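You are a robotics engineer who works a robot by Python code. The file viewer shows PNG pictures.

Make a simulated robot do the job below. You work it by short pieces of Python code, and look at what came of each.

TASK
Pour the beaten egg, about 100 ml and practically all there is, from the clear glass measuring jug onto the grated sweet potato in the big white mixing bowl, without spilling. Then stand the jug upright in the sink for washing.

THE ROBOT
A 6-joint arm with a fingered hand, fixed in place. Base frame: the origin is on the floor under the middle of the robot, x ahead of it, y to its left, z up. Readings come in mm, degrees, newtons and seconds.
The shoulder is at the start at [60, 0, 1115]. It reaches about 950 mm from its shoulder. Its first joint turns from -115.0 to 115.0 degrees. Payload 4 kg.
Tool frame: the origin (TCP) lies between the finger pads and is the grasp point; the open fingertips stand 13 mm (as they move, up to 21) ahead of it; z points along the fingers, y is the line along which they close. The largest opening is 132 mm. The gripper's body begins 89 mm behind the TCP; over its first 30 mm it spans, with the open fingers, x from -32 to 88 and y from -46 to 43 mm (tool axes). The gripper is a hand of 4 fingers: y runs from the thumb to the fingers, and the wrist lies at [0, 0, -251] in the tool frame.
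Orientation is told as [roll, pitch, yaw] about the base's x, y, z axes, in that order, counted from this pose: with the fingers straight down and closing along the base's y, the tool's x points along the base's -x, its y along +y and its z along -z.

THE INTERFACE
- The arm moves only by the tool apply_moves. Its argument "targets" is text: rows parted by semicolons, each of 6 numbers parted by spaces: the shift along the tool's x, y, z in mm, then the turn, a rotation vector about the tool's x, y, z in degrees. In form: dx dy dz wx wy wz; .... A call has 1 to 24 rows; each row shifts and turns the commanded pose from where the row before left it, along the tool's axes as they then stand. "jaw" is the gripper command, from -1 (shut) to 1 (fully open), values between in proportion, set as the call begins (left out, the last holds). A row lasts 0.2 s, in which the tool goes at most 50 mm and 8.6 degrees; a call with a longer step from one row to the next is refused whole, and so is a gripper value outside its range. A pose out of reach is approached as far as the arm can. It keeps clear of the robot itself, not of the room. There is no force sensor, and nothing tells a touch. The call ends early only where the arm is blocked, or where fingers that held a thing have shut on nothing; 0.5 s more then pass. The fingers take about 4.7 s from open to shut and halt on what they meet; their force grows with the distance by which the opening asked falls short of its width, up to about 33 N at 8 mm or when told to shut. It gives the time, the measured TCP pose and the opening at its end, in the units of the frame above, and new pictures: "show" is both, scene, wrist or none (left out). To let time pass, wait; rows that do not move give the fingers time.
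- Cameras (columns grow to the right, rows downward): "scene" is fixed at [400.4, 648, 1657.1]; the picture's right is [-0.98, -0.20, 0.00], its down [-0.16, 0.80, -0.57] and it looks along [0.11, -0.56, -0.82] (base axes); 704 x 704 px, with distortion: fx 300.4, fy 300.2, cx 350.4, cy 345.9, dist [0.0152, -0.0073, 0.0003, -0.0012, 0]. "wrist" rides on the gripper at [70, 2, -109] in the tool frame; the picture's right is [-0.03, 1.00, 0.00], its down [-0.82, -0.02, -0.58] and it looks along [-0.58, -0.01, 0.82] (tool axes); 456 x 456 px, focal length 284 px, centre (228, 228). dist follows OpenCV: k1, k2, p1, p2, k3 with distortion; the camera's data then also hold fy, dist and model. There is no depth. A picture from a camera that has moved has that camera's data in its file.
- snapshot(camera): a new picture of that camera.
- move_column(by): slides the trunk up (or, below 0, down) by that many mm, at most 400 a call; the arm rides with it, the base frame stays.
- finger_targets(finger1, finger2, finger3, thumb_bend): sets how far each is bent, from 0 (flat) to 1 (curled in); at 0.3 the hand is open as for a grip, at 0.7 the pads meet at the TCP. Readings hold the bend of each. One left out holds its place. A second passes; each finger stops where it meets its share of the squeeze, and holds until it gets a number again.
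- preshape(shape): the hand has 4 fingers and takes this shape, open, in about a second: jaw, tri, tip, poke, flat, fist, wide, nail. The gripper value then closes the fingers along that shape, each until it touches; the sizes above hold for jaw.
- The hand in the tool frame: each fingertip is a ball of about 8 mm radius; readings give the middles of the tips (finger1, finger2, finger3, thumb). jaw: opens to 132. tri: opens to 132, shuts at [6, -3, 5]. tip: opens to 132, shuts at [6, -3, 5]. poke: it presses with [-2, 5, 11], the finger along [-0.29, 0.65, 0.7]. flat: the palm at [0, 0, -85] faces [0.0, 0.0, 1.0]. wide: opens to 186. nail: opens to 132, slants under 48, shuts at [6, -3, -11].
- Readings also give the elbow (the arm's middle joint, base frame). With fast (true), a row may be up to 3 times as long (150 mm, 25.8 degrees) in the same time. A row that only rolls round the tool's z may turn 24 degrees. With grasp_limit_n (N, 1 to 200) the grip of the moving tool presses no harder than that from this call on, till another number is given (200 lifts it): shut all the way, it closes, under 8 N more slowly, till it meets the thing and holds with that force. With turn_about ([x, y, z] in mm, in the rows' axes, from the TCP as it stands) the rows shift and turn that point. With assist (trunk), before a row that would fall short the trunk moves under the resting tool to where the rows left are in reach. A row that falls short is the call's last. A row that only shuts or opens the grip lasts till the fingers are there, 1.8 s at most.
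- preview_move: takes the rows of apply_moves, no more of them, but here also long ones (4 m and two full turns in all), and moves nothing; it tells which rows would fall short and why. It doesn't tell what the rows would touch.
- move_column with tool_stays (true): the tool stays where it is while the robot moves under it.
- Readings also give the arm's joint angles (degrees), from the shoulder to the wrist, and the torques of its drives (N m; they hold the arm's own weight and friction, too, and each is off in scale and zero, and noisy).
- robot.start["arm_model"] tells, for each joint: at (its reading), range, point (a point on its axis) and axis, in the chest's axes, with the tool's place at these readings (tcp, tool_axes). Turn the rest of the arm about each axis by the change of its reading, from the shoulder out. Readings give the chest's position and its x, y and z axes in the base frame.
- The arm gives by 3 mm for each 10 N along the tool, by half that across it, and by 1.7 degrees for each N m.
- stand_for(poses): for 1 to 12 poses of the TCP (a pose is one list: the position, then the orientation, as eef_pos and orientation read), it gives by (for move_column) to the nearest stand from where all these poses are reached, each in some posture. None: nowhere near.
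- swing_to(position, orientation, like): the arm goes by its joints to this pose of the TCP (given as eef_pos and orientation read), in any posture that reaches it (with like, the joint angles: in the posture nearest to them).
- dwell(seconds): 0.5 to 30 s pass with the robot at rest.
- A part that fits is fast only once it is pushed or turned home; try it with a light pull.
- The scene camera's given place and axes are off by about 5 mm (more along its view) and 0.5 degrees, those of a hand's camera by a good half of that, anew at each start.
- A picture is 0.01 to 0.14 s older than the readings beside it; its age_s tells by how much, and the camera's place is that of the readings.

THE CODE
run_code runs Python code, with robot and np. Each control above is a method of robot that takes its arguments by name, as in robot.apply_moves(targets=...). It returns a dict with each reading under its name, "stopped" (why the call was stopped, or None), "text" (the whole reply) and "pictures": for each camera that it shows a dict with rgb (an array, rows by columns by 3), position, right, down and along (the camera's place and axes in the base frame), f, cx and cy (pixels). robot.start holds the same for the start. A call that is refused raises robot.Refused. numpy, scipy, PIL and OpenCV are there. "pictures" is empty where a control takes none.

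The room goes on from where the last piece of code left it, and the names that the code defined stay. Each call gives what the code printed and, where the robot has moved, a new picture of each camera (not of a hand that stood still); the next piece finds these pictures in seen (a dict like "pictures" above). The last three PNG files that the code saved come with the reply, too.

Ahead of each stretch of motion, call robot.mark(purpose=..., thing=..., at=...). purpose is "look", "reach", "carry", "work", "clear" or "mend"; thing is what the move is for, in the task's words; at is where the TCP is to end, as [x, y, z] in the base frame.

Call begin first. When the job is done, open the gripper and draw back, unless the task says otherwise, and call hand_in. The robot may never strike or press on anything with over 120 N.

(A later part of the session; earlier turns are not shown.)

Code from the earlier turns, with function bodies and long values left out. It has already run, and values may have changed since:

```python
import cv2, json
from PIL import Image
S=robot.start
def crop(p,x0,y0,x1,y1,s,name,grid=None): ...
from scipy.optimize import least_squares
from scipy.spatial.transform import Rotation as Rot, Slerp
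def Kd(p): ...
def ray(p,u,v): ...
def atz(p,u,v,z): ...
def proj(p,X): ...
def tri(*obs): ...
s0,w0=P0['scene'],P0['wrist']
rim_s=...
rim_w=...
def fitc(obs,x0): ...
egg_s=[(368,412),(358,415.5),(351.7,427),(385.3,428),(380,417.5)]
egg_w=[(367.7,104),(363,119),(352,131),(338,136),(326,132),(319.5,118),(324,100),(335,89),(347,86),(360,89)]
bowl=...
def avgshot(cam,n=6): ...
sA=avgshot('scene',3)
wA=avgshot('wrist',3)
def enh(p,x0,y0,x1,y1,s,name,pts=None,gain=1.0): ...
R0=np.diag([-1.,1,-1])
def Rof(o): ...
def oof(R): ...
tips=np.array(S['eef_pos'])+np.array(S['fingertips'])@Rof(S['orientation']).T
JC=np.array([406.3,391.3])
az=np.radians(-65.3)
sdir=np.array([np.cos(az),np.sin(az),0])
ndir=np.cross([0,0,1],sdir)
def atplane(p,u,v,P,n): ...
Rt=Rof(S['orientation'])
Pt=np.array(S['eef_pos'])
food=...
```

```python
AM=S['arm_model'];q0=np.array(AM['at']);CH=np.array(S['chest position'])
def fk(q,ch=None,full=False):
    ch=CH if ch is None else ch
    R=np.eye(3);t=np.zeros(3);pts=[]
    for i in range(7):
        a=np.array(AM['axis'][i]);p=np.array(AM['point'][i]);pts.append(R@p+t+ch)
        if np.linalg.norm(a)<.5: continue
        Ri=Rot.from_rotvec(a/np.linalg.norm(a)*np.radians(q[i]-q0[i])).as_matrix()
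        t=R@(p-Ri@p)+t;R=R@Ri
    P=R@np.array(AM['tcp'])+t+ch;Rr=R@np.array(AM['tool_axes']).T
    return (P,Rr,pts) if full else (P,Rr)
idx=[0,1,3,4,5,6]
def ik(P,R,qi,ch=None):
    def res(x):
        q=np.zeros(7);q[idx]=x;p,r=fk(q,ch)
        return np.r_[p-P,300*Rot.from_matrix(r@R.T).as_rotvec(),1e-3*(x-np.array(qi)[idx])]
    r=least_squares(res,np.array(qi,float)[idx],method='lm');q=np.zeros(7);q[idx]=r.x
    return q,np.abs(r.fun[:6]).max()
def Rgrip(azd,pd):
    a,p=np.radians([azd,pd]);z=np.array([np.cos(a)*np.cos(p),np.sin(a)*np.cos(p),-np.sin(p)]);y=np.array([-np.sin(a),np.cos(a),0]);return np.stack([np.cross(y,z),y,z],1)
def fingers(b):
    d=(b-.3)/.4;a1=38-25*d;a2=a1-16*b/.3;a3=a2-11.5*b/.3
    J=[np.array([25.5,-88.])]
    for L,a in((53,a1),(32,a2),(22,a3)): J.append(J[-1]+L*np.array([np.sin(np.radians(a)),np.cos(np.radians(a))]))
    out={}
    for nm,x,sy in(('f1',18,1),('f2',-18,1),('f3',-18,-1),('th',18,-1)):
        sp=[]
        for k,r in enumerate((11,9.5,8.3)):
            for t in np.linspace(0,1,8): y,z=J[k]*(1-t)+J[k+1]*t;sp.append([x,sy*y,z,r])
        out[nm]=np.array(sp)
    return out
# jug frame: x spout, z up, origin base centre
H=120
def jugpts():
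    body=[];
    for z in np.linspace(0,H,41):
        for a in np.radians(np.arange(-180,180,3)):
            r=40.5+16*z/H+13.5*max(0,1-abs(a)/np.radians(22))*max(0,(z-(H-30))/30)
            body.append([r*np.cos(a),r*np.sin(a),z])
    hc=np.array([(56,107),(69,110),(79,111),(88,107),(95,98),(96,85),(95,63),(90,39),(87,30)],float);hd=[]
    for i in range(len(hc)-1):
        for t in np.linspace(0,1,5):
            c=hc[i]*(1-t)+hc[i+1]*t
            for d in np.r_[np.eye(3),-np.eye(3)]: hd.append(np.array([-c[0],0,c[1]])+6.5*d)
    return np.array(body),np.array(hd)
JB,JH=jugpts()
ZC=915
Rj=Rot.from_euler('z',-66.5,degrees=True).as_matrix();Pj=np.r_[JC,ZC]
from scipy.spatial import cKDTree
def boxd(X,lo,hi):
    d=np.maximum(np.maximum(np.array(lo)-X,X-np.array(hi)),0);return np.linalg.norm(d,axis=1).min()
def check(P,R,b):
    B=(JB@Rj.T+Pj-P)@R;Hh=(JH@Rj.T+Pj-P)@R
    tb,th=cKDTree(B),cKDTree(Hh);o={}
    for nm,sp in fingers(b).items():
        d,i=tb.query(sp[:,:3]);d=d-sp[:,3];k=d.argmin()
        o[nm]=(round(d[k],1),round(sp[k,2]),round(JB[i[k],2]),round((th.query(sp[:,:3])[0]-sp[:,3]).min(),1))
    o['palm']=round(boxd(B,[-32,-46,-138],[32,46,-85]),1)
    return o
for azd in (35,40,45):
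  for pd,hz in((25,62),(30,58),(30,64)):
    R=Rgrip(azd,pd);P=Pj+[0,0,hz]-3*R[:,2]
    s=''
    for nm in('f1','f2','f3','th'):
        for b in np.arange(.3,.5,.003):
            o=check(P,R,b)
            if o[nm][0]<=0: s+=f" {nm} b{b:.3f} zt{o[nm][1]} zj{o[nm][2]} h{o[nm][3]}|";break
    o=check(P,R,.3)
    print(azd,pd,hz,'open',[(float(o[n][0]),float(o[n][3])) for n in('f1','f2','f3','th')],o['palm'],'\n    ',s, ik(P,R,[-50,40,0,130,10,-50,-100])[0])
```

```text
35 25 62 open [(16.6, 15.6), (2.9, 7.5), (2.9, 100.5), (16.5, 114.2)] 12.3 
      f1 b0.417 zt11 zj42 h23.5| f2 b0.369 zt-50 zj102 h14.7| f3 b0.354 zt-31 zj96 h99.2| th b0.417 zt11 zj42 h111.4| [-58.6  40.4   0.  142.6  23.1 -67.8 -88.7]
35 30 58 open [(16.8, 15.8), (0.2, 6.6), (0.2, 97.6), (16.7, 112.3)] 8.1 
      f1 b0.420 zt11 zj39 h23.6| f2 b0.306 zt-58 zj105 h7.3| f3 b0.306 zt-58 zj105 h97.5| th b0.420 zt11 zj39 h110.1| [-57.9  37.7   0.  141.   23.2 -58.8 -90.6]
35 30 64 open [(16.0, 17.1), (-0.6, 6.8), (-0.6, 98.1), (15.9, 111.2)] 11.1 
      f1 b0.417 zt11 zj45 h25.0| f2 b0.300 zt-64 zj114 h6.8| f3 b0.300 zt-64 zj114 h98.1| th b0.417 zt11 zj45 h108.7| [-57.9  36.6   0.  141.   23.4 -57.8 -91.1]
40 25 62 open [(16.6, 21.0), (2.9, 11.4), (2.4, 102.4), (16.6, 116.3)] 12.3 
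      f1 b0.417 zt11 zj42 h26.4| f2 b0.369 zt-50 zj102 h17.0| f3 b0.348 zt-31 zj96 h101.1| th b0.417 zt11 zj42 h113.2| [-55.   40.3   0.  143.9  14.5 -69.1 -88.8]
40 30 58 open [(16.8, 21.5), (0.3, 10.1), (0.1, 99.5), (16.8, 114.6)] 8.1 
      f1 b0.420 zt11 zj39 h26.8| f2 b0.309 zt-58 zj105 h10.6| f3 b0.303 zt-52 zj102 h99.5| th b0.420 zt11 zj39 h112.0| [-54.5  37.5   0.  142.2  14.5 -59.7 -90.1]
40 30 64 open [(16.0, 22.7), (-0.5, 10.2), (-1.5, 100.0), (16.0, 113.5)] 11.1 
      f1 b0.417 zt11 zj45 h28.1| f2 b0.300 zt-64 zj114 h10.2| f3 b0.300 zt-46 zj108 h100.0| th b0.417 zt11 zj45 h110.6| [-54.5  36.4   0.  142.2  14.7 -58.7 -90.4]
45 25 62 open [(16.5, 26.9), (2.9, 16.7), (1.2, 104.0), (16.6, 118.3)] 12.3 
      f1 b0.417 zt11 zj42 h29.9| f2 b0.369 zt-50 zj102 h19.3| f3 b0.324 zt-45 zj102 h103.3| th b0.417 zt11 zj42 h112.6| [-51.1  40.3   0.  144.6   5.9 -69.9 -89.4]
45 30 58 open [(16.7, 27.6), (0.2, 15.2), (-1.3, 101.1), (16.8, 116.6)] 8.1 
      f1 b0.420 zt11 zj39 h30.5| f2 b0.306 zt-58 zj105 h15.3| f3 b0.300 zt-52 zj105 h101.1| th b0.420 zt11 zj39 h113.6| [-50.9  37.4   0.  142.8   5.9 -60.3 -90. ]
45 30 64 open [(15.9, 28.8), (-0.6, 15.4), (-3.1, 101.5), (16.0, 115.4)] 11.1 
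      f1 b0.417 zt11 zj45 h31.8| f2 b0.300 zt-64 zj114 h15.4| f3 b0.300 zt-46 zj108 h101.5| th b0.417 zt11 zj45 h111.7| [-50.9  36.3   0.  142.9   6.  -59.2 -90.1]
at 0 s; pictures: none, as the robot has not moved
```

```python
for azd in (38,):
  for pd,hz,bk in((15,62,5),(15,62,8),(20,58,5),(20,58,8),(20,64,8),(20,58,11),(25,58,9),(25,58,12)):
    R=Rgrip(azd,pd);P=Pj+[0,0,hz]-bk*R[:,2]
    s=''
    for nm in('f1','f2','f3','th'):
        for b in np.arange(.3,.5,.003):
            o=check(P,R,b)
            if o[nm][0]<=0: s+=f" {nm} b{b:.3f} zt{o[nm][1]} zj{o[nm][2]} h{o[nm][3]}|";break
    o=check(P,R,.3)
    print(azd,pd,hz,bk,'open',[(float(o[n][0]),float(o[n][3])) for n in('f1','f2','f3','th')],o['palm'],'\n    ',s)
R=Rgrip(38,20);P=Pj+[0,0,60]-8*R[:,2];ah=np.array([np.cos(np.radians(38)),np.sin(np.radians(38)),0])
for dz in(-130,-170,-200,-230):
    print(dz)
    for bk,up in((90,110),(85,70),(60,35),(30,12),(0,0)):
        print('  ',bk,up,ik(P-bk*ah+[0,0,up],R,[-50,10,0,130,10,-30,-100],CH+[0,0,dz]))
```

```text
38 15 62 5 open [(17.5, 17.8), (9.0, 13.2), (8.3, 107.8), (17.5, 121.2)] 22.5 
      f1 b0.417 zt11 zj45 h24.5| f2 b0.390 zt4 zj81 h15.1| f3 b0.390 zt1 zj81 h102.5| th b0.417 zt11 zj45 h112.9|
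38 15 62 8 open [(18.6, 20.3), (10.2, 15.6), (9.2, 109.6), (18.6, 122.8)] 25.2 
      f1 b0.417 zt11 zj45 h26.5| f2 b0.390 zt4 zj81 h15.1| f3 b0.390 zt4 zj81 h102.4| th b0.417 zt11 zj45 h112.7|
38 20 58 5 open [(18.0, 18.1), (7.4, 11.8), (7.3, 105.5), (18.0, 120.2)] 17.2 
      f1 b0.420 zt11 zj39 h24.6| f2 b0.390 zt-16 zj84 h18.9| f3 b0.390 zt-21 zj84 h102.8| th b0.420 zt11 zj39 h114.8|
38 20 58 8 open [(19.0, 20.8), (9.1, 14.2), (8.7, 107.4), (19.0, 121.8)] 19.9 
      f1 b0.420 zt11 zj42 h26.7| f2 b0.393 zt4 zj78 h18.8| f3 b0.393 zt1 zj78 h103.1| th b0.420 zt11 zj42 h114.5|
38 20 64 8 open [(18.3, 21.9), (8.3, 14.4), (6.4, 107.1), (18.2, 120.0)] 20.8 
      f1 b0.414 zt11 zj48 h27.8| f2 b0.387 zt1 zj84 h13.5| f3 b0.378 zt-21 zj96 h104.0| th b0.417 zt11 zj48 h111.8|
38 20 58 11 open [(20.0, 23.4), (10.4, 16.7), (9.6, 109.1), (20.0, 123.3)] 22.8 
      f1 b0.420 zt11 zj42 h29.0| f2 b0.393 zt4 zj78 h18.8| f3 b0.393 zt4 zj78 h103.0| th b0.420 zt11 zj42 h114.4|
38 25 58 9 open [(19.2, 23.0), (6.8, 13.6), (6.6, 105.1), (19.2, 119.6)] 16.6 
      f1 b0.420 zt11 zj42 h28.6| f2 b0.390 zt-16 zj87 h18.6| f3 b0.390 zt-25 zj93 h102.4| th b0.420 zt11 zj42 h114.5|
38 25 58 12 open [(20.2, 25.6), (8.5, 16.1), (7.6, 107.0), (20.2, 121.3)] 19.6 
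      f1 b0.423 zt11 zj42 h31.2| f2 b0.393 zt4 zj78 h18.5| f3 b0.393 zt4 zj78 h103.0| th b0.423 zt11 zj42 h113.8|
-130
   90 110 (array([ -65.7,   -8.9,    0. ,  147.5,   47.6,  -36.3, -121.3]), np.float64(2.7970376216788054e-05))
   85 70 (array([ -65.1,   -1.9,    0. ,  151.7,   37.8,  -44.3, -109.1]), np.float64(1.8540323080242113e-05))
   60 35 (array([ -62.2,    7.4,    0. ,  151.5,   29.7,  -51.2, -100.9]), np.float64(1.0887986238815962e-05))
   30 12 (array([-59.5,  14.5,   0. , 148.4,  25.1, -54.3, -97.6]), np.float64(1.0315139269404579e-05))
   0 0 (array([-57.3,  19. ,   0. , 144. ,  22.5, -54.1, -96.8]), np.float64(9.755167050653047e-06))
-170
   90 110 (array([ -65.7,  -13.6,    0. ,  142.1,   60.3,  -30.2, -136.3]), np.float64(4.210372055135836e-05))
   85 70 (array([ -65.1,   -8.2,    0. ,  146.9,   46.7,  -36. , -120.7]), np.float64(2.7434397431122024e-05))
   60 35 (array([ -62.2,    0.2,    0. ,  147.7,   35.3,  -41.9, -109.1]), np.float64(1.6997825389546644e-05))
   30 12 (array([ -59.5,    7.4,    0. ,  145.4,   29. ,  -45.2, -103.7]), np.float64(1.129028955610816e-05))
   0 0 (array([ -57.3,   12.3,    0. ,  141.4,   25.7,  -45.7, -101.8]), np.float64(8.739013527873914e-06))
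-200
   90 110 (array([ -65.7,  -16.1,    0. ,  137.6,   72. ,  -27.4, -149.7]), np.float64(6.057484766796039e-05))
   85 70 (array([ -65.1,  -11.8,    0. ,  142.9,   55.7,  -31.2, -131.5]), np.float64(3.570735627263272e-05))
   60 35 (array([ -62.3,   -4.2,    0. ,  144.3,   41.4,  -35.7, -116.8]), np.float64(2.3620512398543714e-05))
   30 12 (array([ -59.5,    2.8,    0. ,  142.5,   33.3,  -38.8, -109.5]), np.float64(1.6056947678156242e-05))
   0 0 (array([ -57.3,    7.9,    0. ,  139. ,   29.2,  -39.5, -106.5]), np.float64(1.2503449685893181e-05))
-230
   90 110 (array([ -65.7,  -18. ,    0. ,  132.8,   84.9,  -26. , -164.2]), np.float64(7.611532074503443e-05))
   85 70 (array([ -65.1,  -14.6,    0. ,  138.6,   66.9,  -27.7, -144.3]), np.float64(5.4219229836356934e-05))
   60 35 (array([ -62.3,   -7.8,    0. ,  140.5,   49.5,  -30.5, -126.5]), np.float64(3.160760703492203e-05))
   30 12 (array([ -59.5,   -1.2,    0. ,  139.2,   39.2,  -33. , -116.7]), np.float64(2.2936471634767968e-05))
   0 0 (array([ -57.3,    4. ,    0. ,  136. ,   34. ,  -33.7, -112.5]), np.float64(1.819978121060779e-05))
at 0 s; pictures: none, as the robot has not moved
```

```python
enh(sA,455,145,535,210,12,'a.png',gain=1)
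for q in [(517.5,177),(503,195),(494,184),(510,162),(492,160)]:
    print(q,[Rt.T@(atplane(s0,*q,Pt+Rt[:,1]*y,Rt[:,1])-Pt) for y in (-12,0,14)])
print('tap arch');tn=np.cross([697.7-833.4,232.8-353.5,0],[0,0,1]);tn/=np.linalg.norm(tn)
TAP=np.array([atplane(s0,*q,np.array([833.4,353.5,920]),tn) for q in [(215,388),(193,362),(175,342),(164,320),(172,297),(195,283),(220,280),(243,286),(255,298),(261,314)]]);print(TAP)
Rg=Rgrip(38,22);Pg=Pj+[0,0,60]-8.5*Rg[:,2]
print(Pg,oof(Rg),check(Pg,Rg,.3),check(Pg,Rg,.39))
# jug in tool frame
def setrel(Pg,Rg,Pj,Rj):
    global Rrel,Prel
    Rrel=Rg.T@Rj;Prel=Rg.T@(Pj-Pg)
setrel(Pg,Rg,Pj,Rj)
LIP=np.array([69.,0,120])
# capacity vs tilt
g=np.mgrid[-70:70:1.5,-56:56:1.5,7:120:1.5].reshape(3,-1).T
aa=np.arctan2(g[:,1],g[:,0]);rr=37+16*g[:,2]/H+13.5*np.maximum(0,1-np.abs(aa)/np.radians(22))*np.maximum(0,(g[:,2]-90)/30)
g=g[np.hypot(g[:,0],g[:,1])<rr]
for th in (50,55,60,63,66,70,75,80,85):
    up=np.array([-np.sin(np.radians(th)),0,np.cos(np.radians(th))])
    lv=max(np.array([66.5,0,120])@up,np.array([49,0,90])@up)
    print(th,round(((g@up)<lv).sum()*1.5**3/1000),round(((g@up)<np.array([53,0,120])@up).sum()*1.5**3/1000),round(((g@up)<np.array([66.5,0,120])@up).sum()*1.5**3/1000))
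def box(lo,hi,n=6): return np.array([[x,y,z] for x in np.linspace(lo[0],hi[0],n) for y in np.linspace(lo[1],hi[1],n) for z in np.linspace(lo[2],hi[2],n)])
def cyl(r,z0,z1): return np.array([[r*np.cos(a),r*np.sin(a),z] for a in np.radians(np.arange(0,360,15)) for z in np.linspace(z0,z1,8)])
HP=np.r_[box([-33,-46,-138],[33,46,-85],9),box([55,-18,-135],[97,20,-119]),box([55,-18,-119],[85,20,-99]),cyl(32,-138,-175),cyl(48,-175,-220)]
HS=np.r_[np.c_[HP,np.zeros(len(HP))],np.concatenate(list(fingers(.39).values())),[[0,0,-251,60]]]
BC=np.array([478.2,663.3]);ZB=1046
BW=np.array([[BC[0]+r*np.cos(a),BC[1]+r*np.sin(a),z] for a in np.radians(np.arange(0,360,1.5)) for r,z in((133,ZB),(125,ZB),(121,ZB-15),(115,ZB-30),(109,ZB-45),(102,ZB-60),(90,ZB-85))]);BT=cKDTree(BW)
def jugpose(lip,saz,th):
    R=Rot.from_euler('ZY',[saz,th],degrees=True).as_matrix();return np.array(lip)-R@LIP,R
def tool_of(Pj_,Rj_):
    R=Rj_@Rrel.T;return Pj_-R@Prel,R
def clr(P,R):
    J=(np.r_[JB[::3],JH]@Rrel.T+Prel)@R.T+P;Hh=HS[:,:3]@R.T+P
    return round(BT.query(J)[0].min()),round((BT.query(Hh)[0]-HS[:,3]).min()),round((Hh[:,2]-HS[:,3]).min())
for saz in(-66,-55,-45):
    print('saz',saz);q=[-60,50,0,70,30,-30,-90]
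    sd=np.array([np.cos(np.radians(saz)),np.sin(np.radians(saz)),0])
    for th,z in((0,1190),(20,1170),(40,1130),(55,1100),(65,1082),(75,1068),(85,1062),(95,1062),(110,1065)):
        P,R=tool_of(*jugpose(np.r_[BC,z]-5*sd,saz,th));q,e=ik(P,R,q);print(th,z,P,clr(P,R),q,round(e,1))
```

```text
(517.5, 177) [array([  96.6,  -12. , -120.6]), array([  93. ,    0. , -125.9]), array([  88.7,   14. , -132.1])]
(503, 195) [array([ 88. , -12. , -94.9]), array([  84.6,    0. , -100.9]), array([  80.6,   14. , -107.9])]
(494, 184) [array([  70.3,  -12. , -108.7]), array([  67.3,    0. , -114.3]), array([  63.9,   14. , -120.9])]
(510, 162) [array([  79.5,  -12. , -138.1]), array([  76.3,    0. , -142.9]), array([  72.6,   14. , -148.6])]
(492, 160) [array([  56.4,  -12. , -138.6]), array([  53.8,    0. , -143.4]), array([  50.8,   14. , -149.1])]
tap arch
[[ 833.4  353.5  922. ]
 [ 834.7  354.6 1056.7]
 [ 836.6  356.3 1138.8]
 [ 829.1  349.7 1205. ]
 [ 802.3  325.8 1249.7]
 [ 767.1  294.5 1262.4]
 [ 735.3  266.3 1250.2]
 [ 708.5  242.4 1217.1]
 [ 697.8  232.9 1174.4]
 [ 697.8  232.8 1120.9]]
[400.1 386.4 978.2] [  0. -68.  38.] {'f1': (np.float64(18.9), -21, 57, np.float64(22.2)), 'f2': (np.float64(8.0), -52, 102, np.float64(14.2)), 'f3': (np.float64(7.2), -34, 99, np.float64(106.5)), 'th': (np.float64(18.9), -21, 57, np.float64(120.5)), 'palm': np.float64(18.8)} {'f1': (np.float64(4.7), 10, 45, np.float64(25.6)), 'f2': (np.float64(0.0), -16, 87, np.float64(17.0)), 'f3': (np.float64(0.1), -16, 87, np.float64(103.1)), 'th': (np.float64(4.6), 10, 45, np.float64(117.7)), 'palm': np.float64(18.8)}
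50 200 302 200
55 135 237 135
60 82 175 81
63 65 141 55
66 50 110 33
70 33 74 12
75 17 36 0
80 6 10 0
85 4 3 0
saz -66
0 1190 [ 441.9  726.  1133.2] (26, 44, 1088) [ -71.    51.4    0.    65.    88.6  -29.9 -164.9] 0.0
20 1170 [ 435.7  740.1 1139.5] (35, 38, 1078) [ -70.2   51.1    0.    69.6   62.6  -27.3 -122.4] 0.0
40 1130 [ 433.5  745.  1129.6] (20, 25, 1060) [-69.3  53.1   0.   74.5  36.9 -34.9 -79.8] 0.0
55 1100 [ 434.6  742.4 1122.3] (10, 23, 1052) [-68.7  55.5   0.   77.   27.2 -44.3 -57.2] 0.0
65 1082 [ 436.7  737.7 1118.7] (11, 10, 1046) [-68.4  57.3   0.   78.1  24.  -51.  -45.1] 0.0
75 1068 [ 439.8  730.7 1118. ] (19, 2, 1026) [-68.2  58.9   0.   78.7  22.5 -57.4 -34.5] 0.0
85 1062 [ 443.8  721.8 1123.8] (34, 2, 1014) [-68.   60.    0.   79.   22.4 -63.1 -25. ] 0.0
95 1062 [ 448.6  711.1 1133.7] (54, 7, 1007) [-67.9  60.6   0.   79.2  23.4 -68.  -16.1] 0.0
110 1065 [ 456.8  692.6 1147.4] (85, 13, 1001) [-67.9  61.3   0.   79.   26.2 -74.5  -3.3] 0.0
saz -55
0 1190 [ 430.6  717.9 1133.2] (26, 44, 1088) [ -67.9   46.5    0.    75.5   63.   -19.2 -144.6] 0.0
20 1170 [ 421.8  730.5 1139.5] (35, 38, 1078) [-66.8  46.9   0.   78.8  28.4 -22.  -93.5] 0.0
40 1130 [ 418.7  735.  1129.6] (20, 25, 1060) [-65.7  49.6   0.   82.4  10.  -34.5 -58.5] 0.0
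55 1100 [ 420.3  732.6 1122.3] (10, 23, 1052) [-65.   52.5   0.   84.2   5.4 -45.4 -41.2] 0.0
65 1082 [ 423.3  728.4 1118.7] (11, 10, 1046) [-64.6  54.5   0.   84.9   4.5 -52.5 -31.4] 0.0
75 1068 [ 427.7  722.2 1118. ] (19, 2, 1026) [-64.2  56.4   0.   85.3   4.7 -59.1 -22.4] 0.0
85 1062 [ 433.3  714.2 1123.8] (34, 2, 1014) [-64.   57.6   0.   85.4   5.8 -64.6 -13.8] 0.0
95 1062 [ 440.   704.6 1133.7] (54, 7, 1007) [-63.9  58.2   0.   85.5   7.6 -69.3  -5.4] 0.0
110 1065 [ 451.6  688.  1147.4] (85, 13, 1001) [-63.8  59.    0.   85.3  11.6 -75.3   7. ] 0.0
saz -45
0 1190 [ 421.9  708.8 1133.2] (26, 44, 1088) [ -64.3   43.6    0.    81.6   19.   -13.9 -106.7] 0.0
20 1170 [ 411.   719.7 1139.5] (35, 38, 1078) [-63.1  44.5   0.   83.8  -7.6 -22.7 -63.7] 0.0
40 1130 [ 407.1  723.6 1129.6] (20, 25, 1060) [-61.8  47.8   0.   86.5 -13.5 -37.2 -41.4] 0.0
55 1100 [ 409.2  721.5 1122.3] (10, 23, 1052) [-61.   51.    0.   87.8 -13.7 -48.2 -28.5] 0.0
65 1082 [ 412.8  717.9 1118.7] (11, 10, 1046) [-60.5  53.2   0.   88.1 -12.8 -55.1 -20.6] 0.0
75 1068 [ 418.2  712.5 1118. ] (19, 2, 1026) [-60.2  55.2   0.   88.2 -11.3 -61.4 -12.7] 0.0
85 1062 [ 425.1  705.6 1123.8] (34, 2, 1014) [-59.9  56.5   0.   88.2  -9.4 -66.6  -4.7] 0.0
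95 1062 [ 433.4  697.3 1133.7] (54, 7, 1007) [-59.7  57.2   0.   88.2  -6.9 -70.9   3.3] 0.0
110 1065 [ 447.7  683.  1147.4] (85, 13, 1001) [-59.7  58.    0.   88.   -2.1 -76.3  15.4] 0.0
at 0 s; pictures: a.png
```

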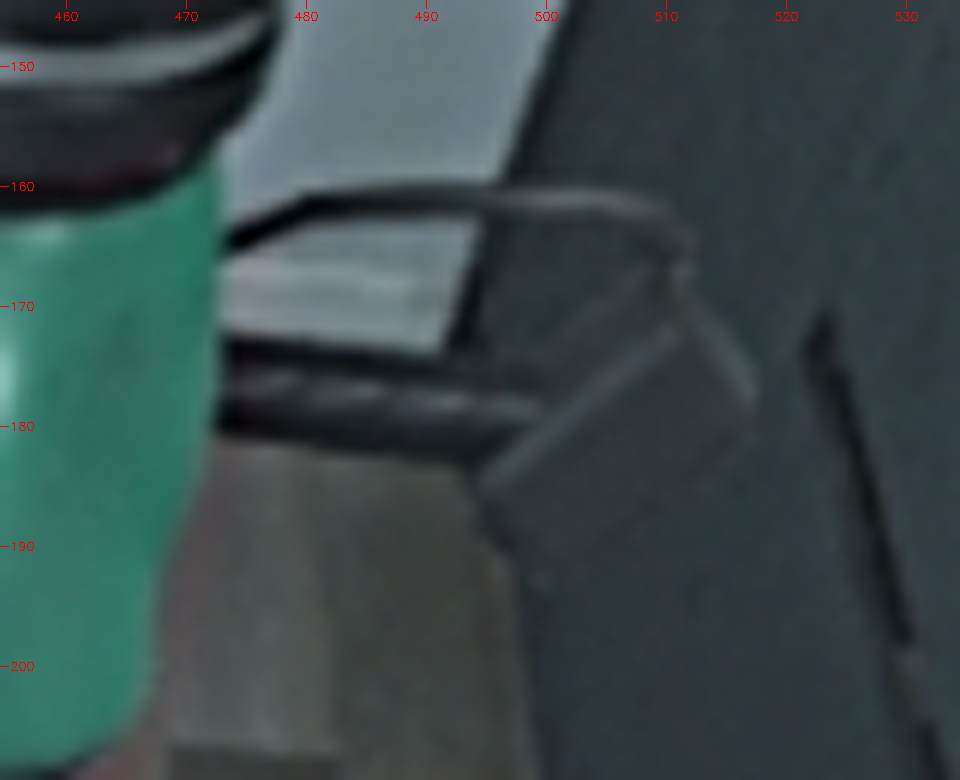

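```python
Ppre=Pg-70*ah+[0,0,30]
qpre,e=ik(Ppre+[0,0,200],Rg,[-62,-5,0,143,45,-33,-120]);print(Ppre,qpre,e)
for t in np.linspace(0,1,9):
    q=q0*(1-t)+qpre*t;P,R,pts=fk(q,full=True);print(round(t,2),P,R[:,2]*100,'wrist',pts[5],'elbow',pts[3])
for bk,up in((70,120),(70,80),(70,55),(70,30),(50,17),(30,8),(15,3),(0,0)):
    P=Pg-bk*ah+[0,0,up];o=check(P,Rg,.3);print(bk,up,[(float(o[n][0]),float(o[n][3])) for n in('f1','f2','f3','th')],o['palm'],ik(P,Rg,qpre,CH+[0,0,-200])[0])
print(robot.stand_for(poses=[list(Ppre+[0,0,200])+list(oof(Rg))])['text'])
```

```text
[ 344.9  343.4 1008.2] [ -63.    -5.6    0.   144.8   45.1  -33.6 -119.9] 4.5960030092828674e-07
0.0 [ 356.3  201.3 1329.9] [   0.    0. -100.] wrist [ 356.3  201.4 1581.2] elbow [ 115.1   38.2 1499.5]
0.12 [ 359.9  263.5 1298.5] [  6.9  17.6 -98.2] wrist [ 342.7  219.4 1545.3] elbow [ 106.    36.5 1500.9]
0.25 [ 355.6  320.1 1274.7] [ 12.4  34.5 -93. ] wrist [ 324.5  233.4 1508.5] elbow [  97.4   33.8 1502. ]
0.38 [ 347.9  365.9 1257.3] [ 18.2  49.1 -85.2] wrist [ 302.2  242.6 1471.4] elbow [  89.2   30.1 1503. ]
0.5 [ 340.9  397.  1244.1] [ 25.6  60.  -75.8] wrist [ 276.6  246.3 1434.6] elbow [  81.7   25.6 1503.8]
0.62 [ 337.3  411.  1233.1] [ 35.2  66.4 -65.9] wrist [ 248.8  244.1 1398.8] elbow [  74.9   20.2 1504.4]
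0.75 [ 337.6  406.5 1222.9] [ 46.9  68.  -56.3] wrist [ 219.5  235.6 1364.4] elbow [  68.9   14.1 1504.9]
0.88 [ 340.8  383.5 1213.9] [ 60.   64.7 -47. ] wrist [ 190.   220.9 1332.1] elbow [  63.8    7.4 1505.1]
1.0 [ 344.9  343.4 1208.2] [ 73.1  57.1 -37.5] wrist [ 161.3  200.  1302.3] elbow [  59.5    0.  1505.2]
70 120 [(60.6, 97.8), (80.8, 108.7), (80.4, 163.1), (60.6, 155.2)] 129.8 [ -63.   -14.1    0.   132.2   80.6  -23.4 -159.8]
70 80 [(44.4, 83.0), (49.1, 82.9), (48.5, 145.7), (44.4, 145.7)] 113.5 [ -63.   -11.1    0.   138.2   62.2  -26.3 -139.6]
70 55 [(46.5, 81.5), (36.7, 72.2), (35.9, 139.3), (46.5, 144.9)] 104.1 [ -63.    -8.6    0.   141.6   52.7  -29.5 -128.9]
70 30 [(49.8, 86.9), (36.0, 68.1), (35.6, 137.0), (49.8, 148.1)] 94.8 [ -63.    -5.6    0.   144.8   45.1  -33.6 -119.9]
50 17 [(37.9, 71.1), (25.8, 50.1), (24.0, 127.7), (37.9, 140.7)] 71.6 [ -61.    -1.3    0.   143.6   39.1  -35.1 -114.5]
30 8 [(28.1, 50.9), (18.2, 35.6), (17.0, 121.5), (28.1, 135.2)] 49.9 [ -59.3    2.4    0.   141.6   35.1  -35.9 -111.3]
15 3 [(22.8, 36.2), (14.7, 27.2), (13.4, 116.1), (22.8, 129.9)] 34.1 [ -58.1    4.9    0.   139.8   32.9  -36.  -109.8]
0 0 [(18.9, 22.2), (8.0, 14.2), (7.2, 106.5), (18.9, 120.5)] 18.8 [ -57.1    7.     0.   137.7   31.3  -35.8 -108.9]
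by: 0.0
at 0 s; pictures: scene, wrist
```

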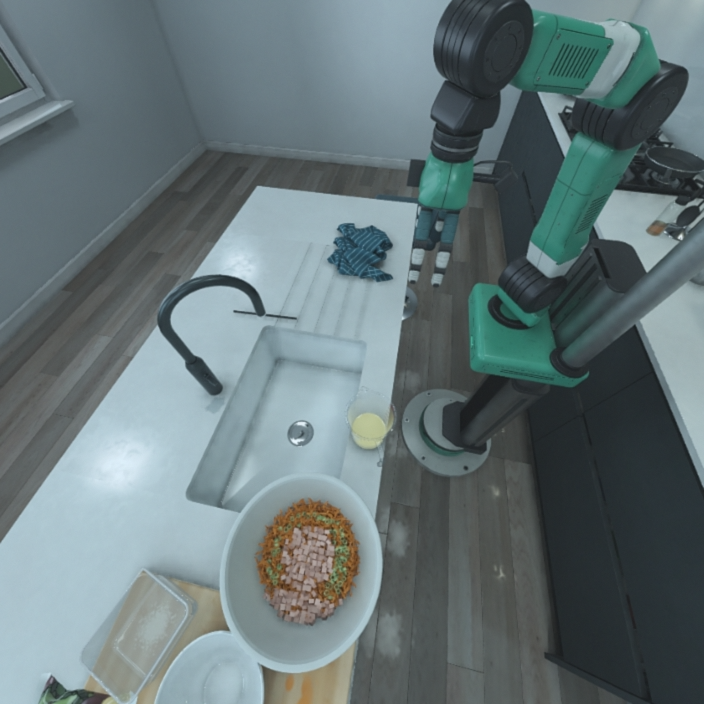

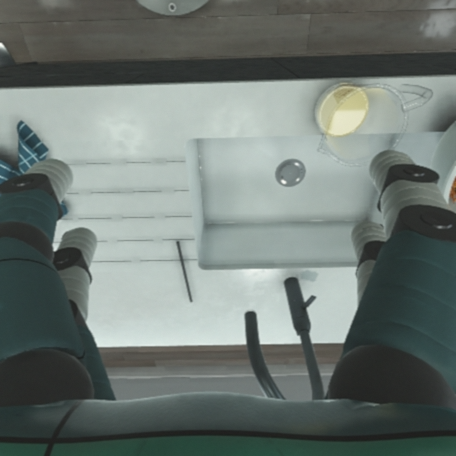

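```python
robot.mark(purpose="reach",thing="clear glass measuring jug",at=[float(v) for v in Pg])
r=robot.swing_to(position=[float(v) for v in Ppre+[0,0,200]],orientation=[float(v) for v in oof(Rg)],like=[float(v) for v in qpre])
print(r['text'])
```

```text
t: 4.0
eef_pos: [345.0, 342.4, 1207.2]
orientation: [0.1, -68.1, 37.8]
gripper_width: 131.7
shape: jaw
bend: [0.3, 0.3, 0.3, 0.3]
fingertips: [[18.0, 74.2, 5.3], [-18.1, 74.5, 5.2], [-17.5, -74.4, 6.1], [18.1, -73.7, 4.8]]
joint angles: [-63.1, -5.4, 0.0, 145.0, 44.7, -34.0, -119.4]
joint torques: [-0.12, -5.65, -0.33, -5.67, -0.27, -0.95, 0.11]
elbow: [60.1, 0.1, 1505.2]
trunk travel left (down, up): [-822.0, 168.0]
chest position: [-0.2, 0.7, 1113.6]
chest axes: [[1.0, 0.0, 0.0001], [0.0, 1.0, 0.0002], [-0.0001, -0.0002, 1.0]]
at 4 s; pictures: scene, wrist
```

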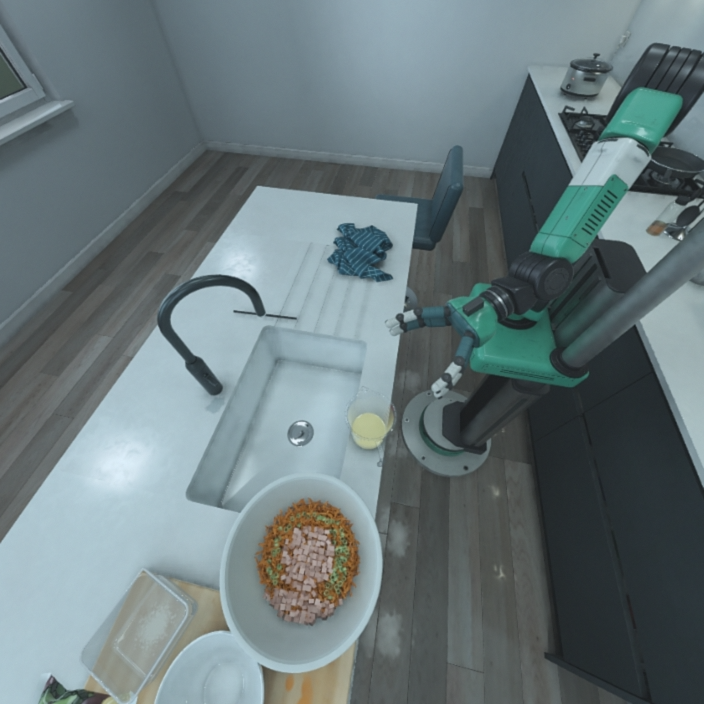

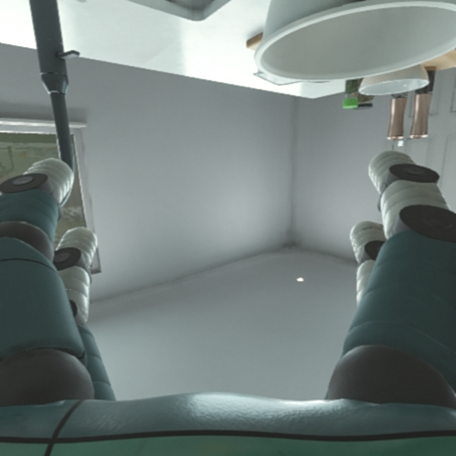

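```python
w1=seen['wrist'];s1=seen['scene']
def circ(c,r,z,n=48): a=np.linspace(0,2*np.pi,n,endpoint=False);return np.c_[c[0]+r*np.cos(a),c[1]+r*np.sin(a),np.full(n,z)]
enh(w1,240,0,456,110,5,'a.png',circ(BC,132.3,ZB),gain=0)
r=robot.move_column(by=-200);print(r['text'])
w2=robot.snapshot(camera='wrist')['pictures']['wrist']
enh(w2,0,0,456,456,2,'b.png',np.r_[circ(JC,56.5,1035),circ(JC,40.5,915),circ(JC,40,945),circ(BC,132.3,ZB)],gain=0)
```

```text
t: 6.8
eef_pos: [345.4, 344.4, 1008.4]
orientation: [0.3, -68.1, 37.8]
gripper_width: 131.7
shape: jaw
bend: [0.3, 0.3, 0.3, 0.3]
fingertips: [[18.0, 74.2, 5.3], [-18.1, 74.5, 5.2], [-17.5, -74.4, 6.1], [18.1, -73.7, 4.8]]
joint angles: [-63.1, -5.5, 0.0, 144.7, 45.0, -33.7, -119.8]
joint torques: [0.01, -4.94, -0.59, -5.06, -0.42, -1.14, 0.17]
elbow: [61.4, -2.4, 1304.4]
trunk travel left (down, up): [-622.0, 368.0]
chest position: [-1.2, -0.2, 913.6]
chest axes: [[1.0, 0.0, 0.0], [0.0, 1.0, 0.0], [0.0, 0.0, 1.0]]
at 7 s; pictures: scene, wrist, a.png, b.png
```

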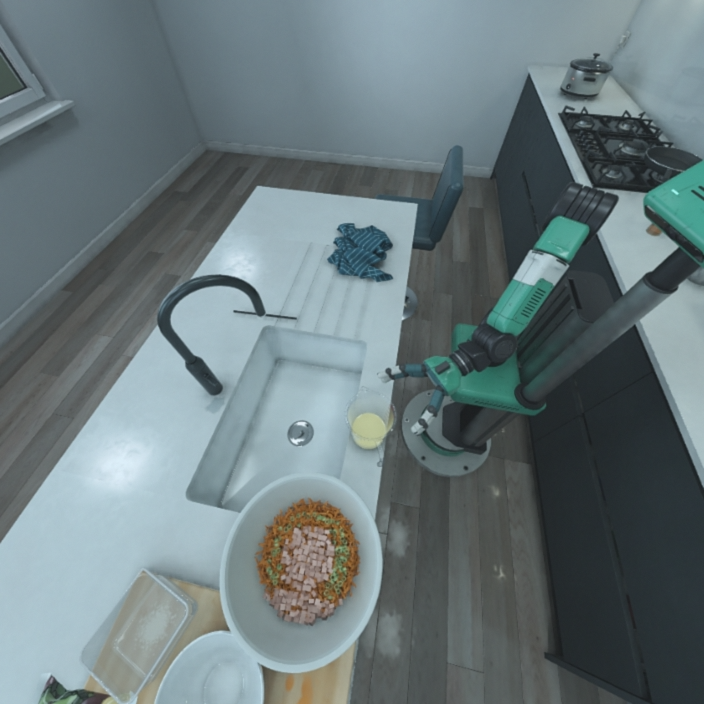

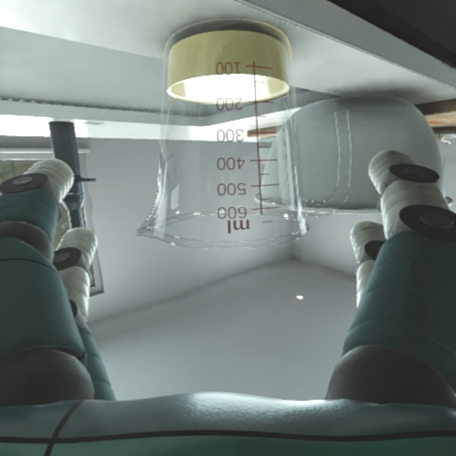

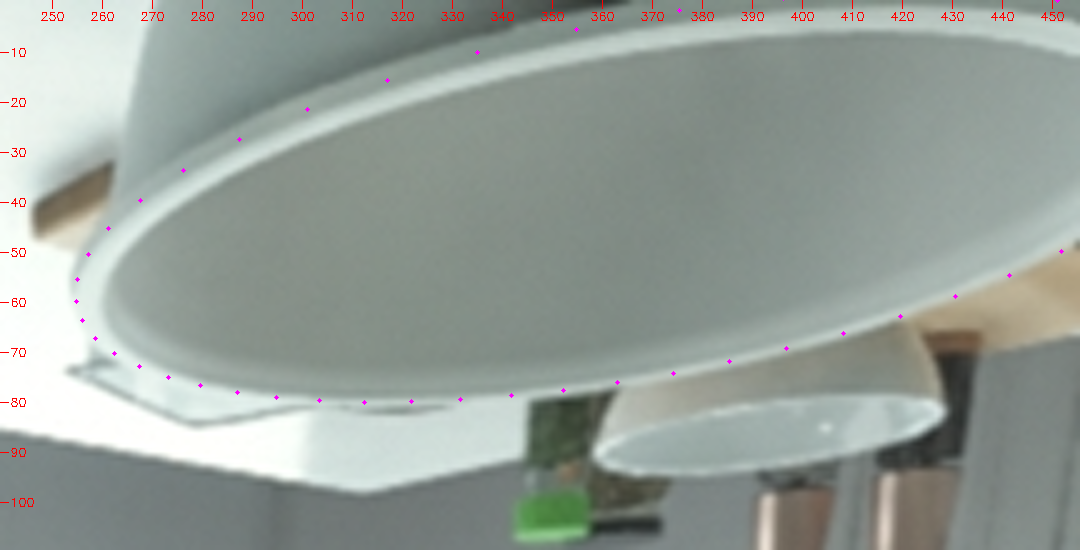

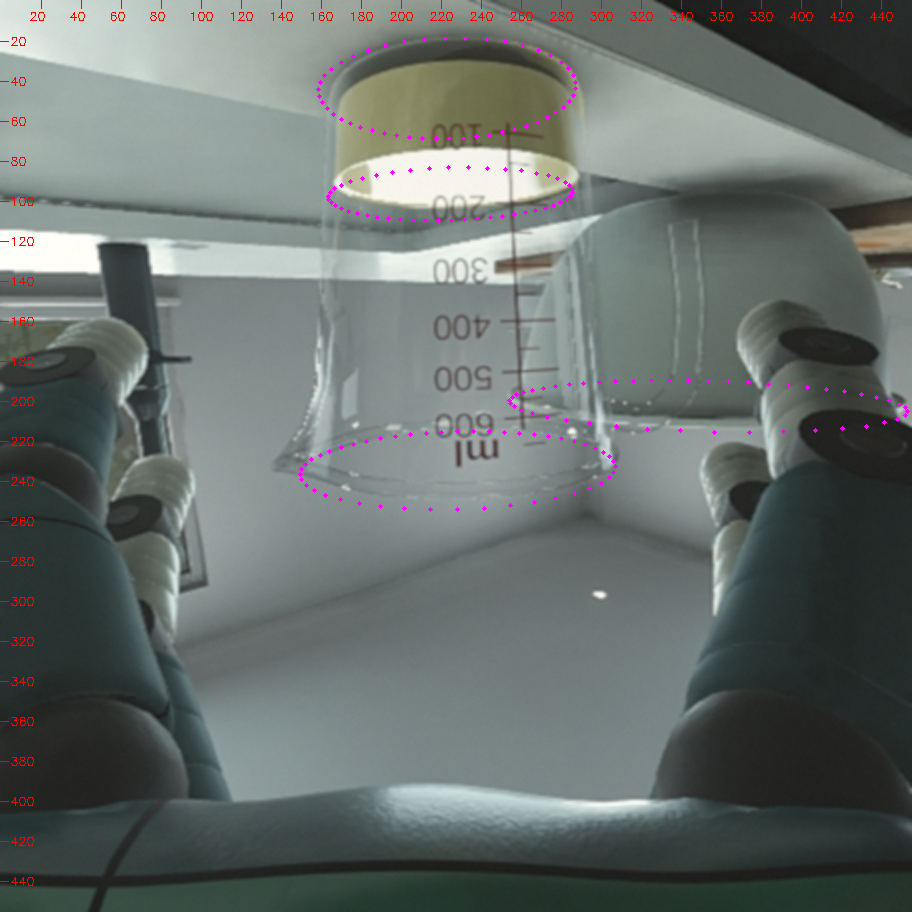

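```python
enh(w2,125,5,365,135,5,'a.png',gain=2)
enh(w2,125,130,365,260,5,'b.png',gain=2)
print(w2['position'])
```

```text
[243.1 267.8 985. ]
at 7 s; pictures: a.png, b.png
```

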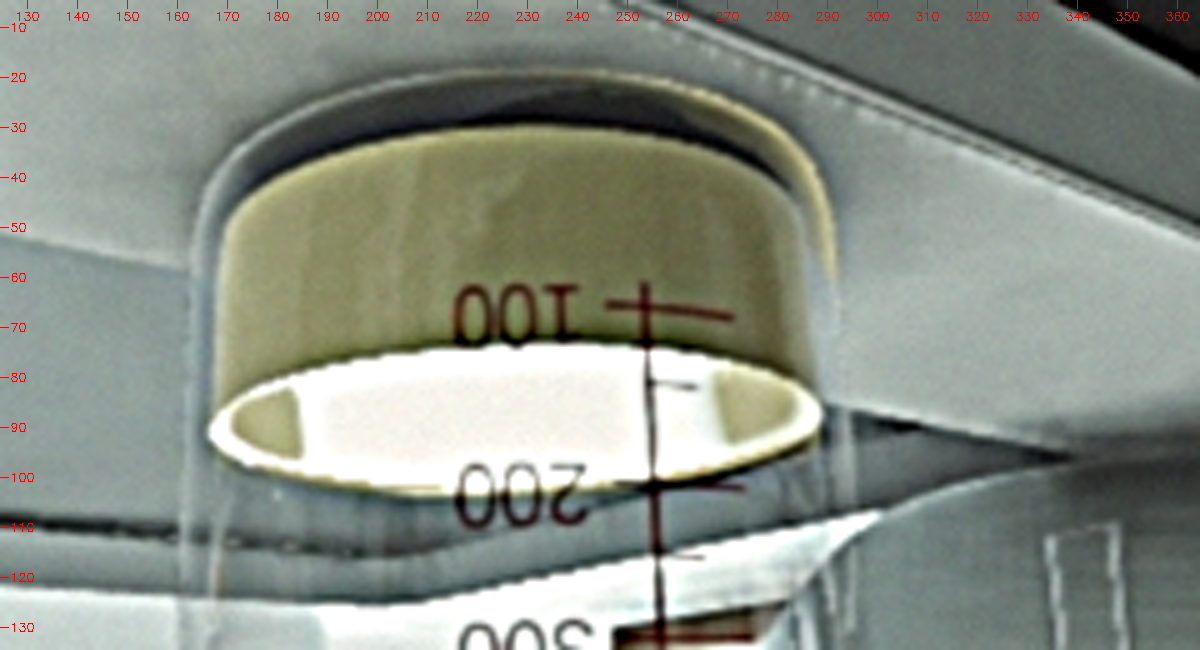

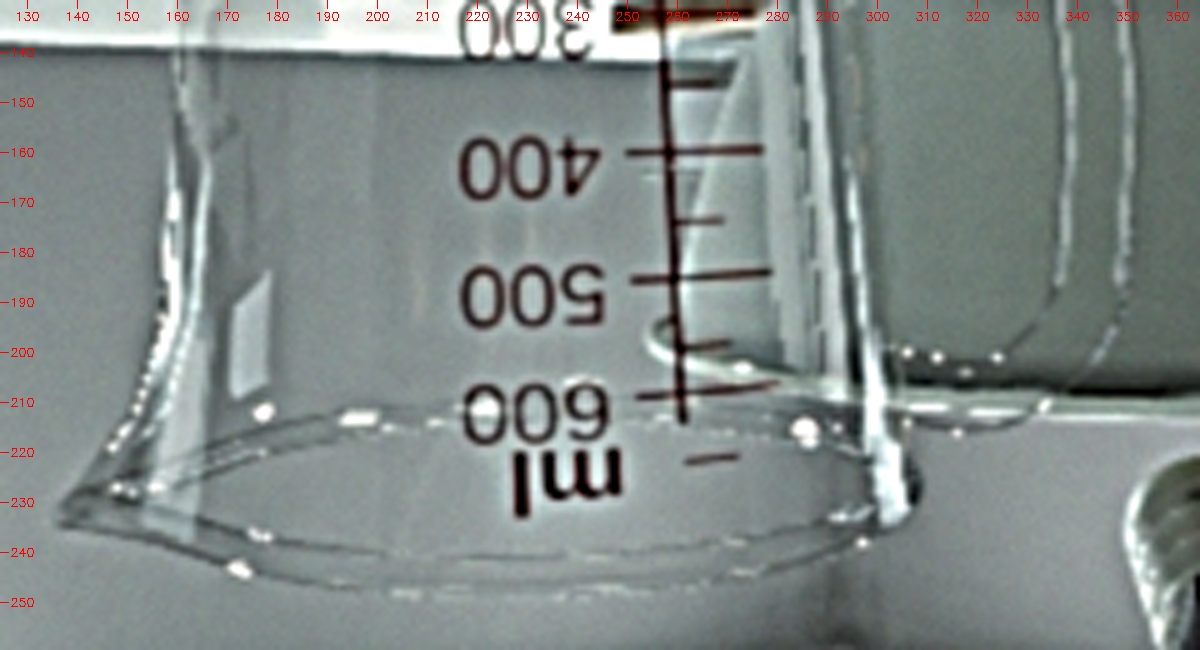

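```python
def cres(p,pts,c,r,z):
    C=proj(p,circ(c,r,z,1440));return [np.linalg.norm(C-q,axis=1).min() for q in np.array(pts)]
def fitc2(obs,x0):
    f=lambda x:np.concatenate([cres(p,pts,x[:2],x[3],x[2]) for p,pts in obs])
    r=least_squares(f,x0,diff_step=1e-4);return r.x,np.abs(r.fun).mean()
egg2=[(166.3,91),(289,87.5),(230,73),(226,103.5),(190,77.7),(270,77),(190,101),(270,98.5)]
rim2=[(230,246),(200,244.5),(270,242),(305.5,228),(230,212),(196,213.5),(285,216)]
print('egg',fitc2([(s0,egg_s),(w0,egg_w),(w2,egg2)],[405,391,942,40]), fitc2([(w0,egg_w),(w2,egg2)],[405,391,942,40]))
print('rim',fitc2([(s0,rim_s),(w0,rim_w),(w2,rim2)],[405,391,1032,55]),fitc2([(w0,rim_w),(w2,rim2)],[405,391,1032,55]))
print('spout',tri((s0,362.3,385.7),(w0,317,150),(w2,136,234)),tri((w0,317,150),(w2,136,234)))
print('handle end',tri((w0,402,87.5),(w2,341,110.5)))
C0=np.array([405.3,392.5,0]);lat=np.array([-ah[1],ah[0],0])
for L,Rr in [((163,55),(291.5,55)),((160.3,100),(294.7,100)),((159.3,140),(297.3,140)),((158,170),(299,170))]:
    o=[]
    for q in (L,Rr):
        oo,d=ray(w2,*q);t=((C0-oo)[:2]@d[:2])/(d[:2]@d[:2]);X=oo+t*d;o.append((round(np.linalg.norm((X-C0)[:2]),1),round(X[2],1)))
    print(o)
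for nm,q,rr in(('base front',(229,18),38.5),('egg bottom front',(229,29.5),36.5),('rim top front',(228,249),56)):
    print(nm,atplane(w2,*q,C0-rr*ah,ah))
print('edge',[atplane(w2,*q,np.array([361.,0,0]),np.array([1.,0,0])) for q in [(258,6),(364,50)]],[atplane(w2,*q,np.array([453.,0,0]),np.array([1.,0,0])) for q in [(126,51.5),(161,58.5)]])
b1=[(255,59),(262,70.5),(290,78.7),(320,80),(360,76),(400,67.5),(440,54),(300,25),(340,12),(380,3.5),(275,36.5)]
print('bowl',fitc2([(s0,bowl),(w1,b1),(w2,[(254,197),(355,213.5)])],[478,663,1046,132]))
```

```text
egg (array([405.5, 392.8, 940.3,  40.1]), np.float64(0.5666157215380049)) (array([405.3, 393. , 940.2,  39.9]), np.float64(0.33550583118529176))
rim (array([ 407. ,  392.7, 1031.3,   55. ]), np.float64(0.6688527376548811)) (array([ 406.8,  393.7, 1031.2,   54.8]), np.float64(0.3884964765490089))
spout (array([ 436. ,  330.1, 1034.6]), [3.2, 0.6, 2.7]) (array([ 435.8,  331.7, 1033.1]), [0.8, 0.8])
handle end (array([369.8, 473.1, 951.1]), [1.1, 1.1])
[(np.float64(40.0), np.float64(919.9)), (np.float64(41.5), np.float64(922.3))]
[(np.float64(43.7), np.float64(946.2)), (np.float64(44.2), np.float64(948.5))]
[(np.float64(46.3), np.float64(970.7)), (np.float64(46.5), np.float64(973.1))]
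[(np.float64(48.7), np.float64(989.9)), (np.float64(48.1), np.float64(992.3))]
base front [373.5 370.6 914. ]
egg bottom front [375.2 371.8 918.4]
rim top front [ 361.9  357.1 1032.1]
edge [array([361. , 379.1, 911.3]), array([361. , 481.1, 911.8])] [array([453. , 344.4, 911.8]), array([453. , 369.7, 911.7])]
bowl (array([ 478.5,  663.8, 1046.7,  131.7]), np.float64(0.883250907832218))
at 7 s; pictures: none, as the robot has not moved
```

```python
JC=np.array([405.8,393.0]);ZC=912.;Pj=np.r_[JC,ZC];Rj=Rot.from_euler('z',-65,degrees=True).as_matrix()
Pg=Pj+[0,0,61]-6*Rg[:,2]
cmdP=Ppre.copy();cmdR=Rg.copy()
def rows_of(poses,P=None,R=None):
    P=cmdP if P is None else P;R=cmdR if R is None else R;rows=[]
    for Pn,Rn in poses:
        rows.append(np.r_[R.T@(Pn-P),np.degrees(Rot.from_matrix(R.T@Rn).as_rotvec())]);P,R=Pn,Rn
    return np.array(rows)
def txt(rows): return '; '.join(' '.join(f'{v:.3f}' for v in r) for r in rows)
def go(poses,**kw):
    global cmdP,cmdR
    r=robot.apply_moves(targets=txt(rows_of(poses)),**kw)
    cmdP,cmdR=poses[-1][0].copy(),poses[-1][1].copy()
    print('stopped',r['stopped'],'t',r['t'],'pos',r['eef_pos'],'err',np.array(r['eef_pos'])-cmdP,np.degrees(Rot.from_matrix(Rof(r['orientation'])@cmdR.T).as_rotvec()),'\n w',r['gripper_width'],r['bend'],r['fingertips'],'\n q',r['joint angles'],'tq',r['joint torques'],'chest',r['chest position'])
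    return r
def ease(n): t=np.arange(1,n+1)/n;return t*t*(3-2*t)
def bez(pts,t):
    pts=[np.array(p,float) for p in pts]
    while len(pts)>1: pts=[a*(1-t)+b*t for a,b in zip(pts[:-1],pts[1:])]
    return pts[0]
path=[(bez([cmdP,Pg-38*ah+[0,0,6],Pg],t),Rg) for t in ease(9)]
print(robot.preview_move(targets=txt(rows_of(path)))['text'])
robot.mark(purpose="reach",thing="clear glass measuring jug",at=[float(v) for v in Pg])
r=go(path,show='both')
enh(r['pictures']['scene'],325,360,465,480,8,'a.png',gain=1)
```

```text
every row is in reach
fingertips at the last pose, as now bent (base frame): [[354.0, 447.0, 957.0], [365.0, 455.0, 990.0], [456.0, 338.0, 990.0], [445.0, 330.0, 957.0]]
stopped None t 8.9 pos [403.0, 390.0, 975.2] err [ 1.6  0.4 -0. ] [0.1 0.1 0.1] 
 w 131.7 [0.3, 0.3, 0.3, 0.3] [[18.0, 74.2, 5.3], [-18.1, 74.5, 5.2], [-17.5, -74.4, 6.1], [18.1, -73.7, 4.8]] 
 q [-57.1, 8.2, 0.0, 137.3, 30.7, -36.5, -108.0] tq [-0.8, -9.24, -0.41, -4.93, -0.18, -1.24, 0.13] chest [-0.8, 0.0, 914.8]
at 9 s; pictures: scene, wrist, a.png
```

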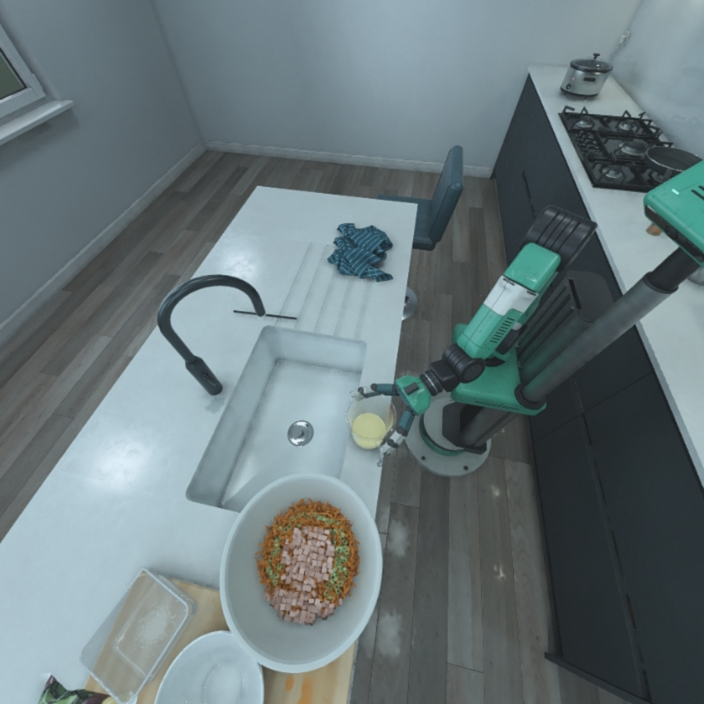

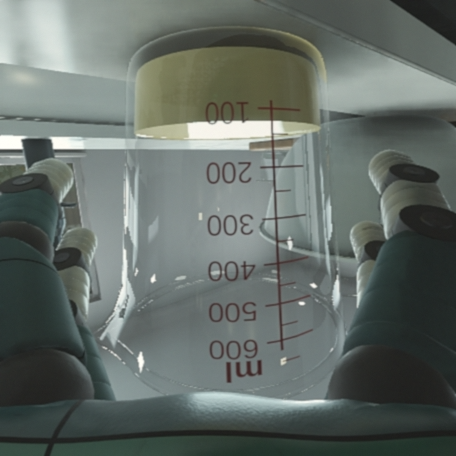

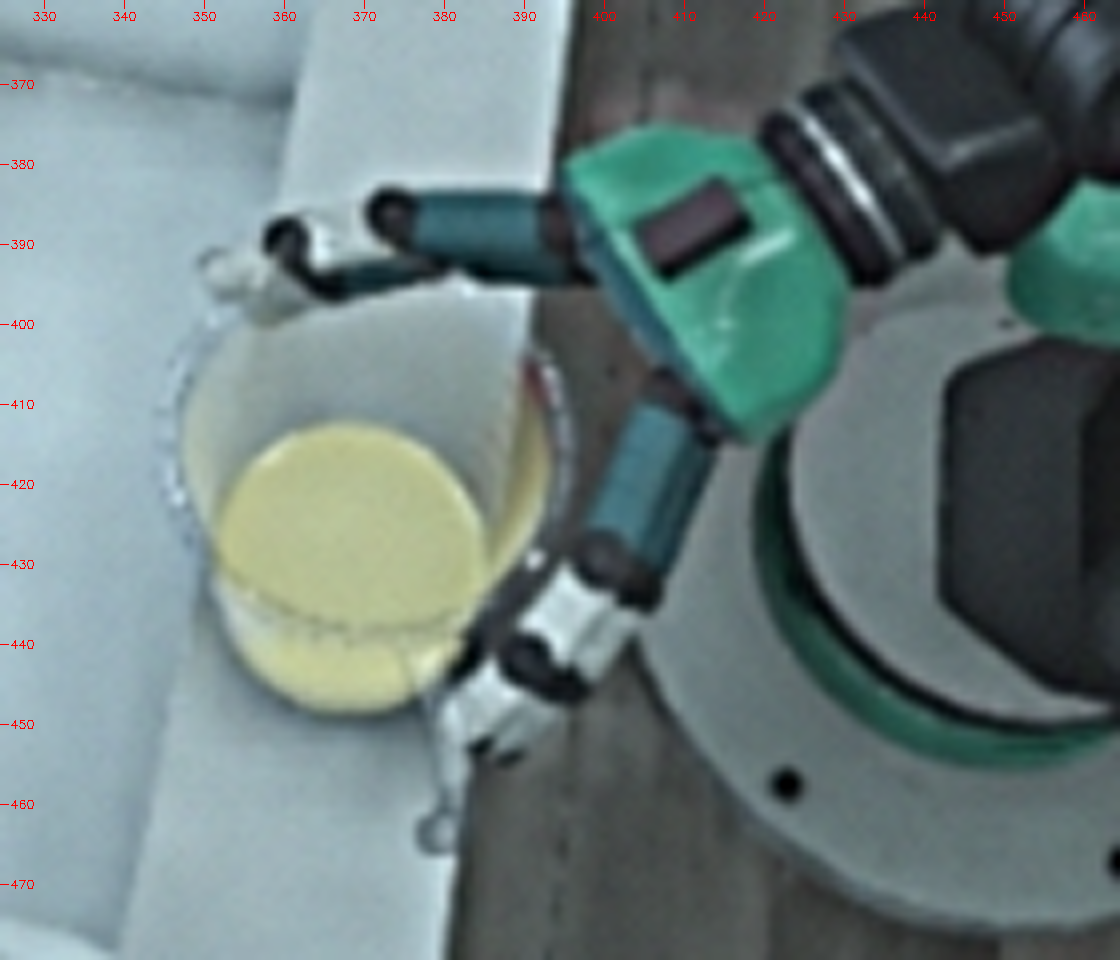

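```python
w3=r['pictures']['wrist'];r3=r
r=go([(cmdP,cmdR)],jaw=-1,show='both')
enh(r['pictures']['scene'],325,360,465,480,8,'a.png',gain=1)
enh(r['pictures']['wrist'],0,0,456,456,2,'b.png',np.r_[circ(JC,55,1031.2),circ(JC,38.5,912),circ(JC,40,940.2)],gain=0)
```

```text
stopped None t 11.5 pos [402.4, 389.7, 973.8] err [ 1.   0.1 -1.4] [ 0.   0.3 -0. ] 
 w 88.0 [0.44, 0.41, 0.43, 0.46] [[18.3, 50.3, 5.2], [-18.1, 56.3, 6.7], [-17.8, -52.9, 5.8], [17.8, -49.3, 5.9]] 
 q [-57.2, 8.2, 0.0, 137.3, 30.9, -36.2, -108.1] tq [0.3, -10.62, -0.53, -5.77, -0.07, -1.63, 0.01] chest [-0.9, 0.2, 914.8]
at 11 s; pictures: scene, wrist, a.png, b.png
```

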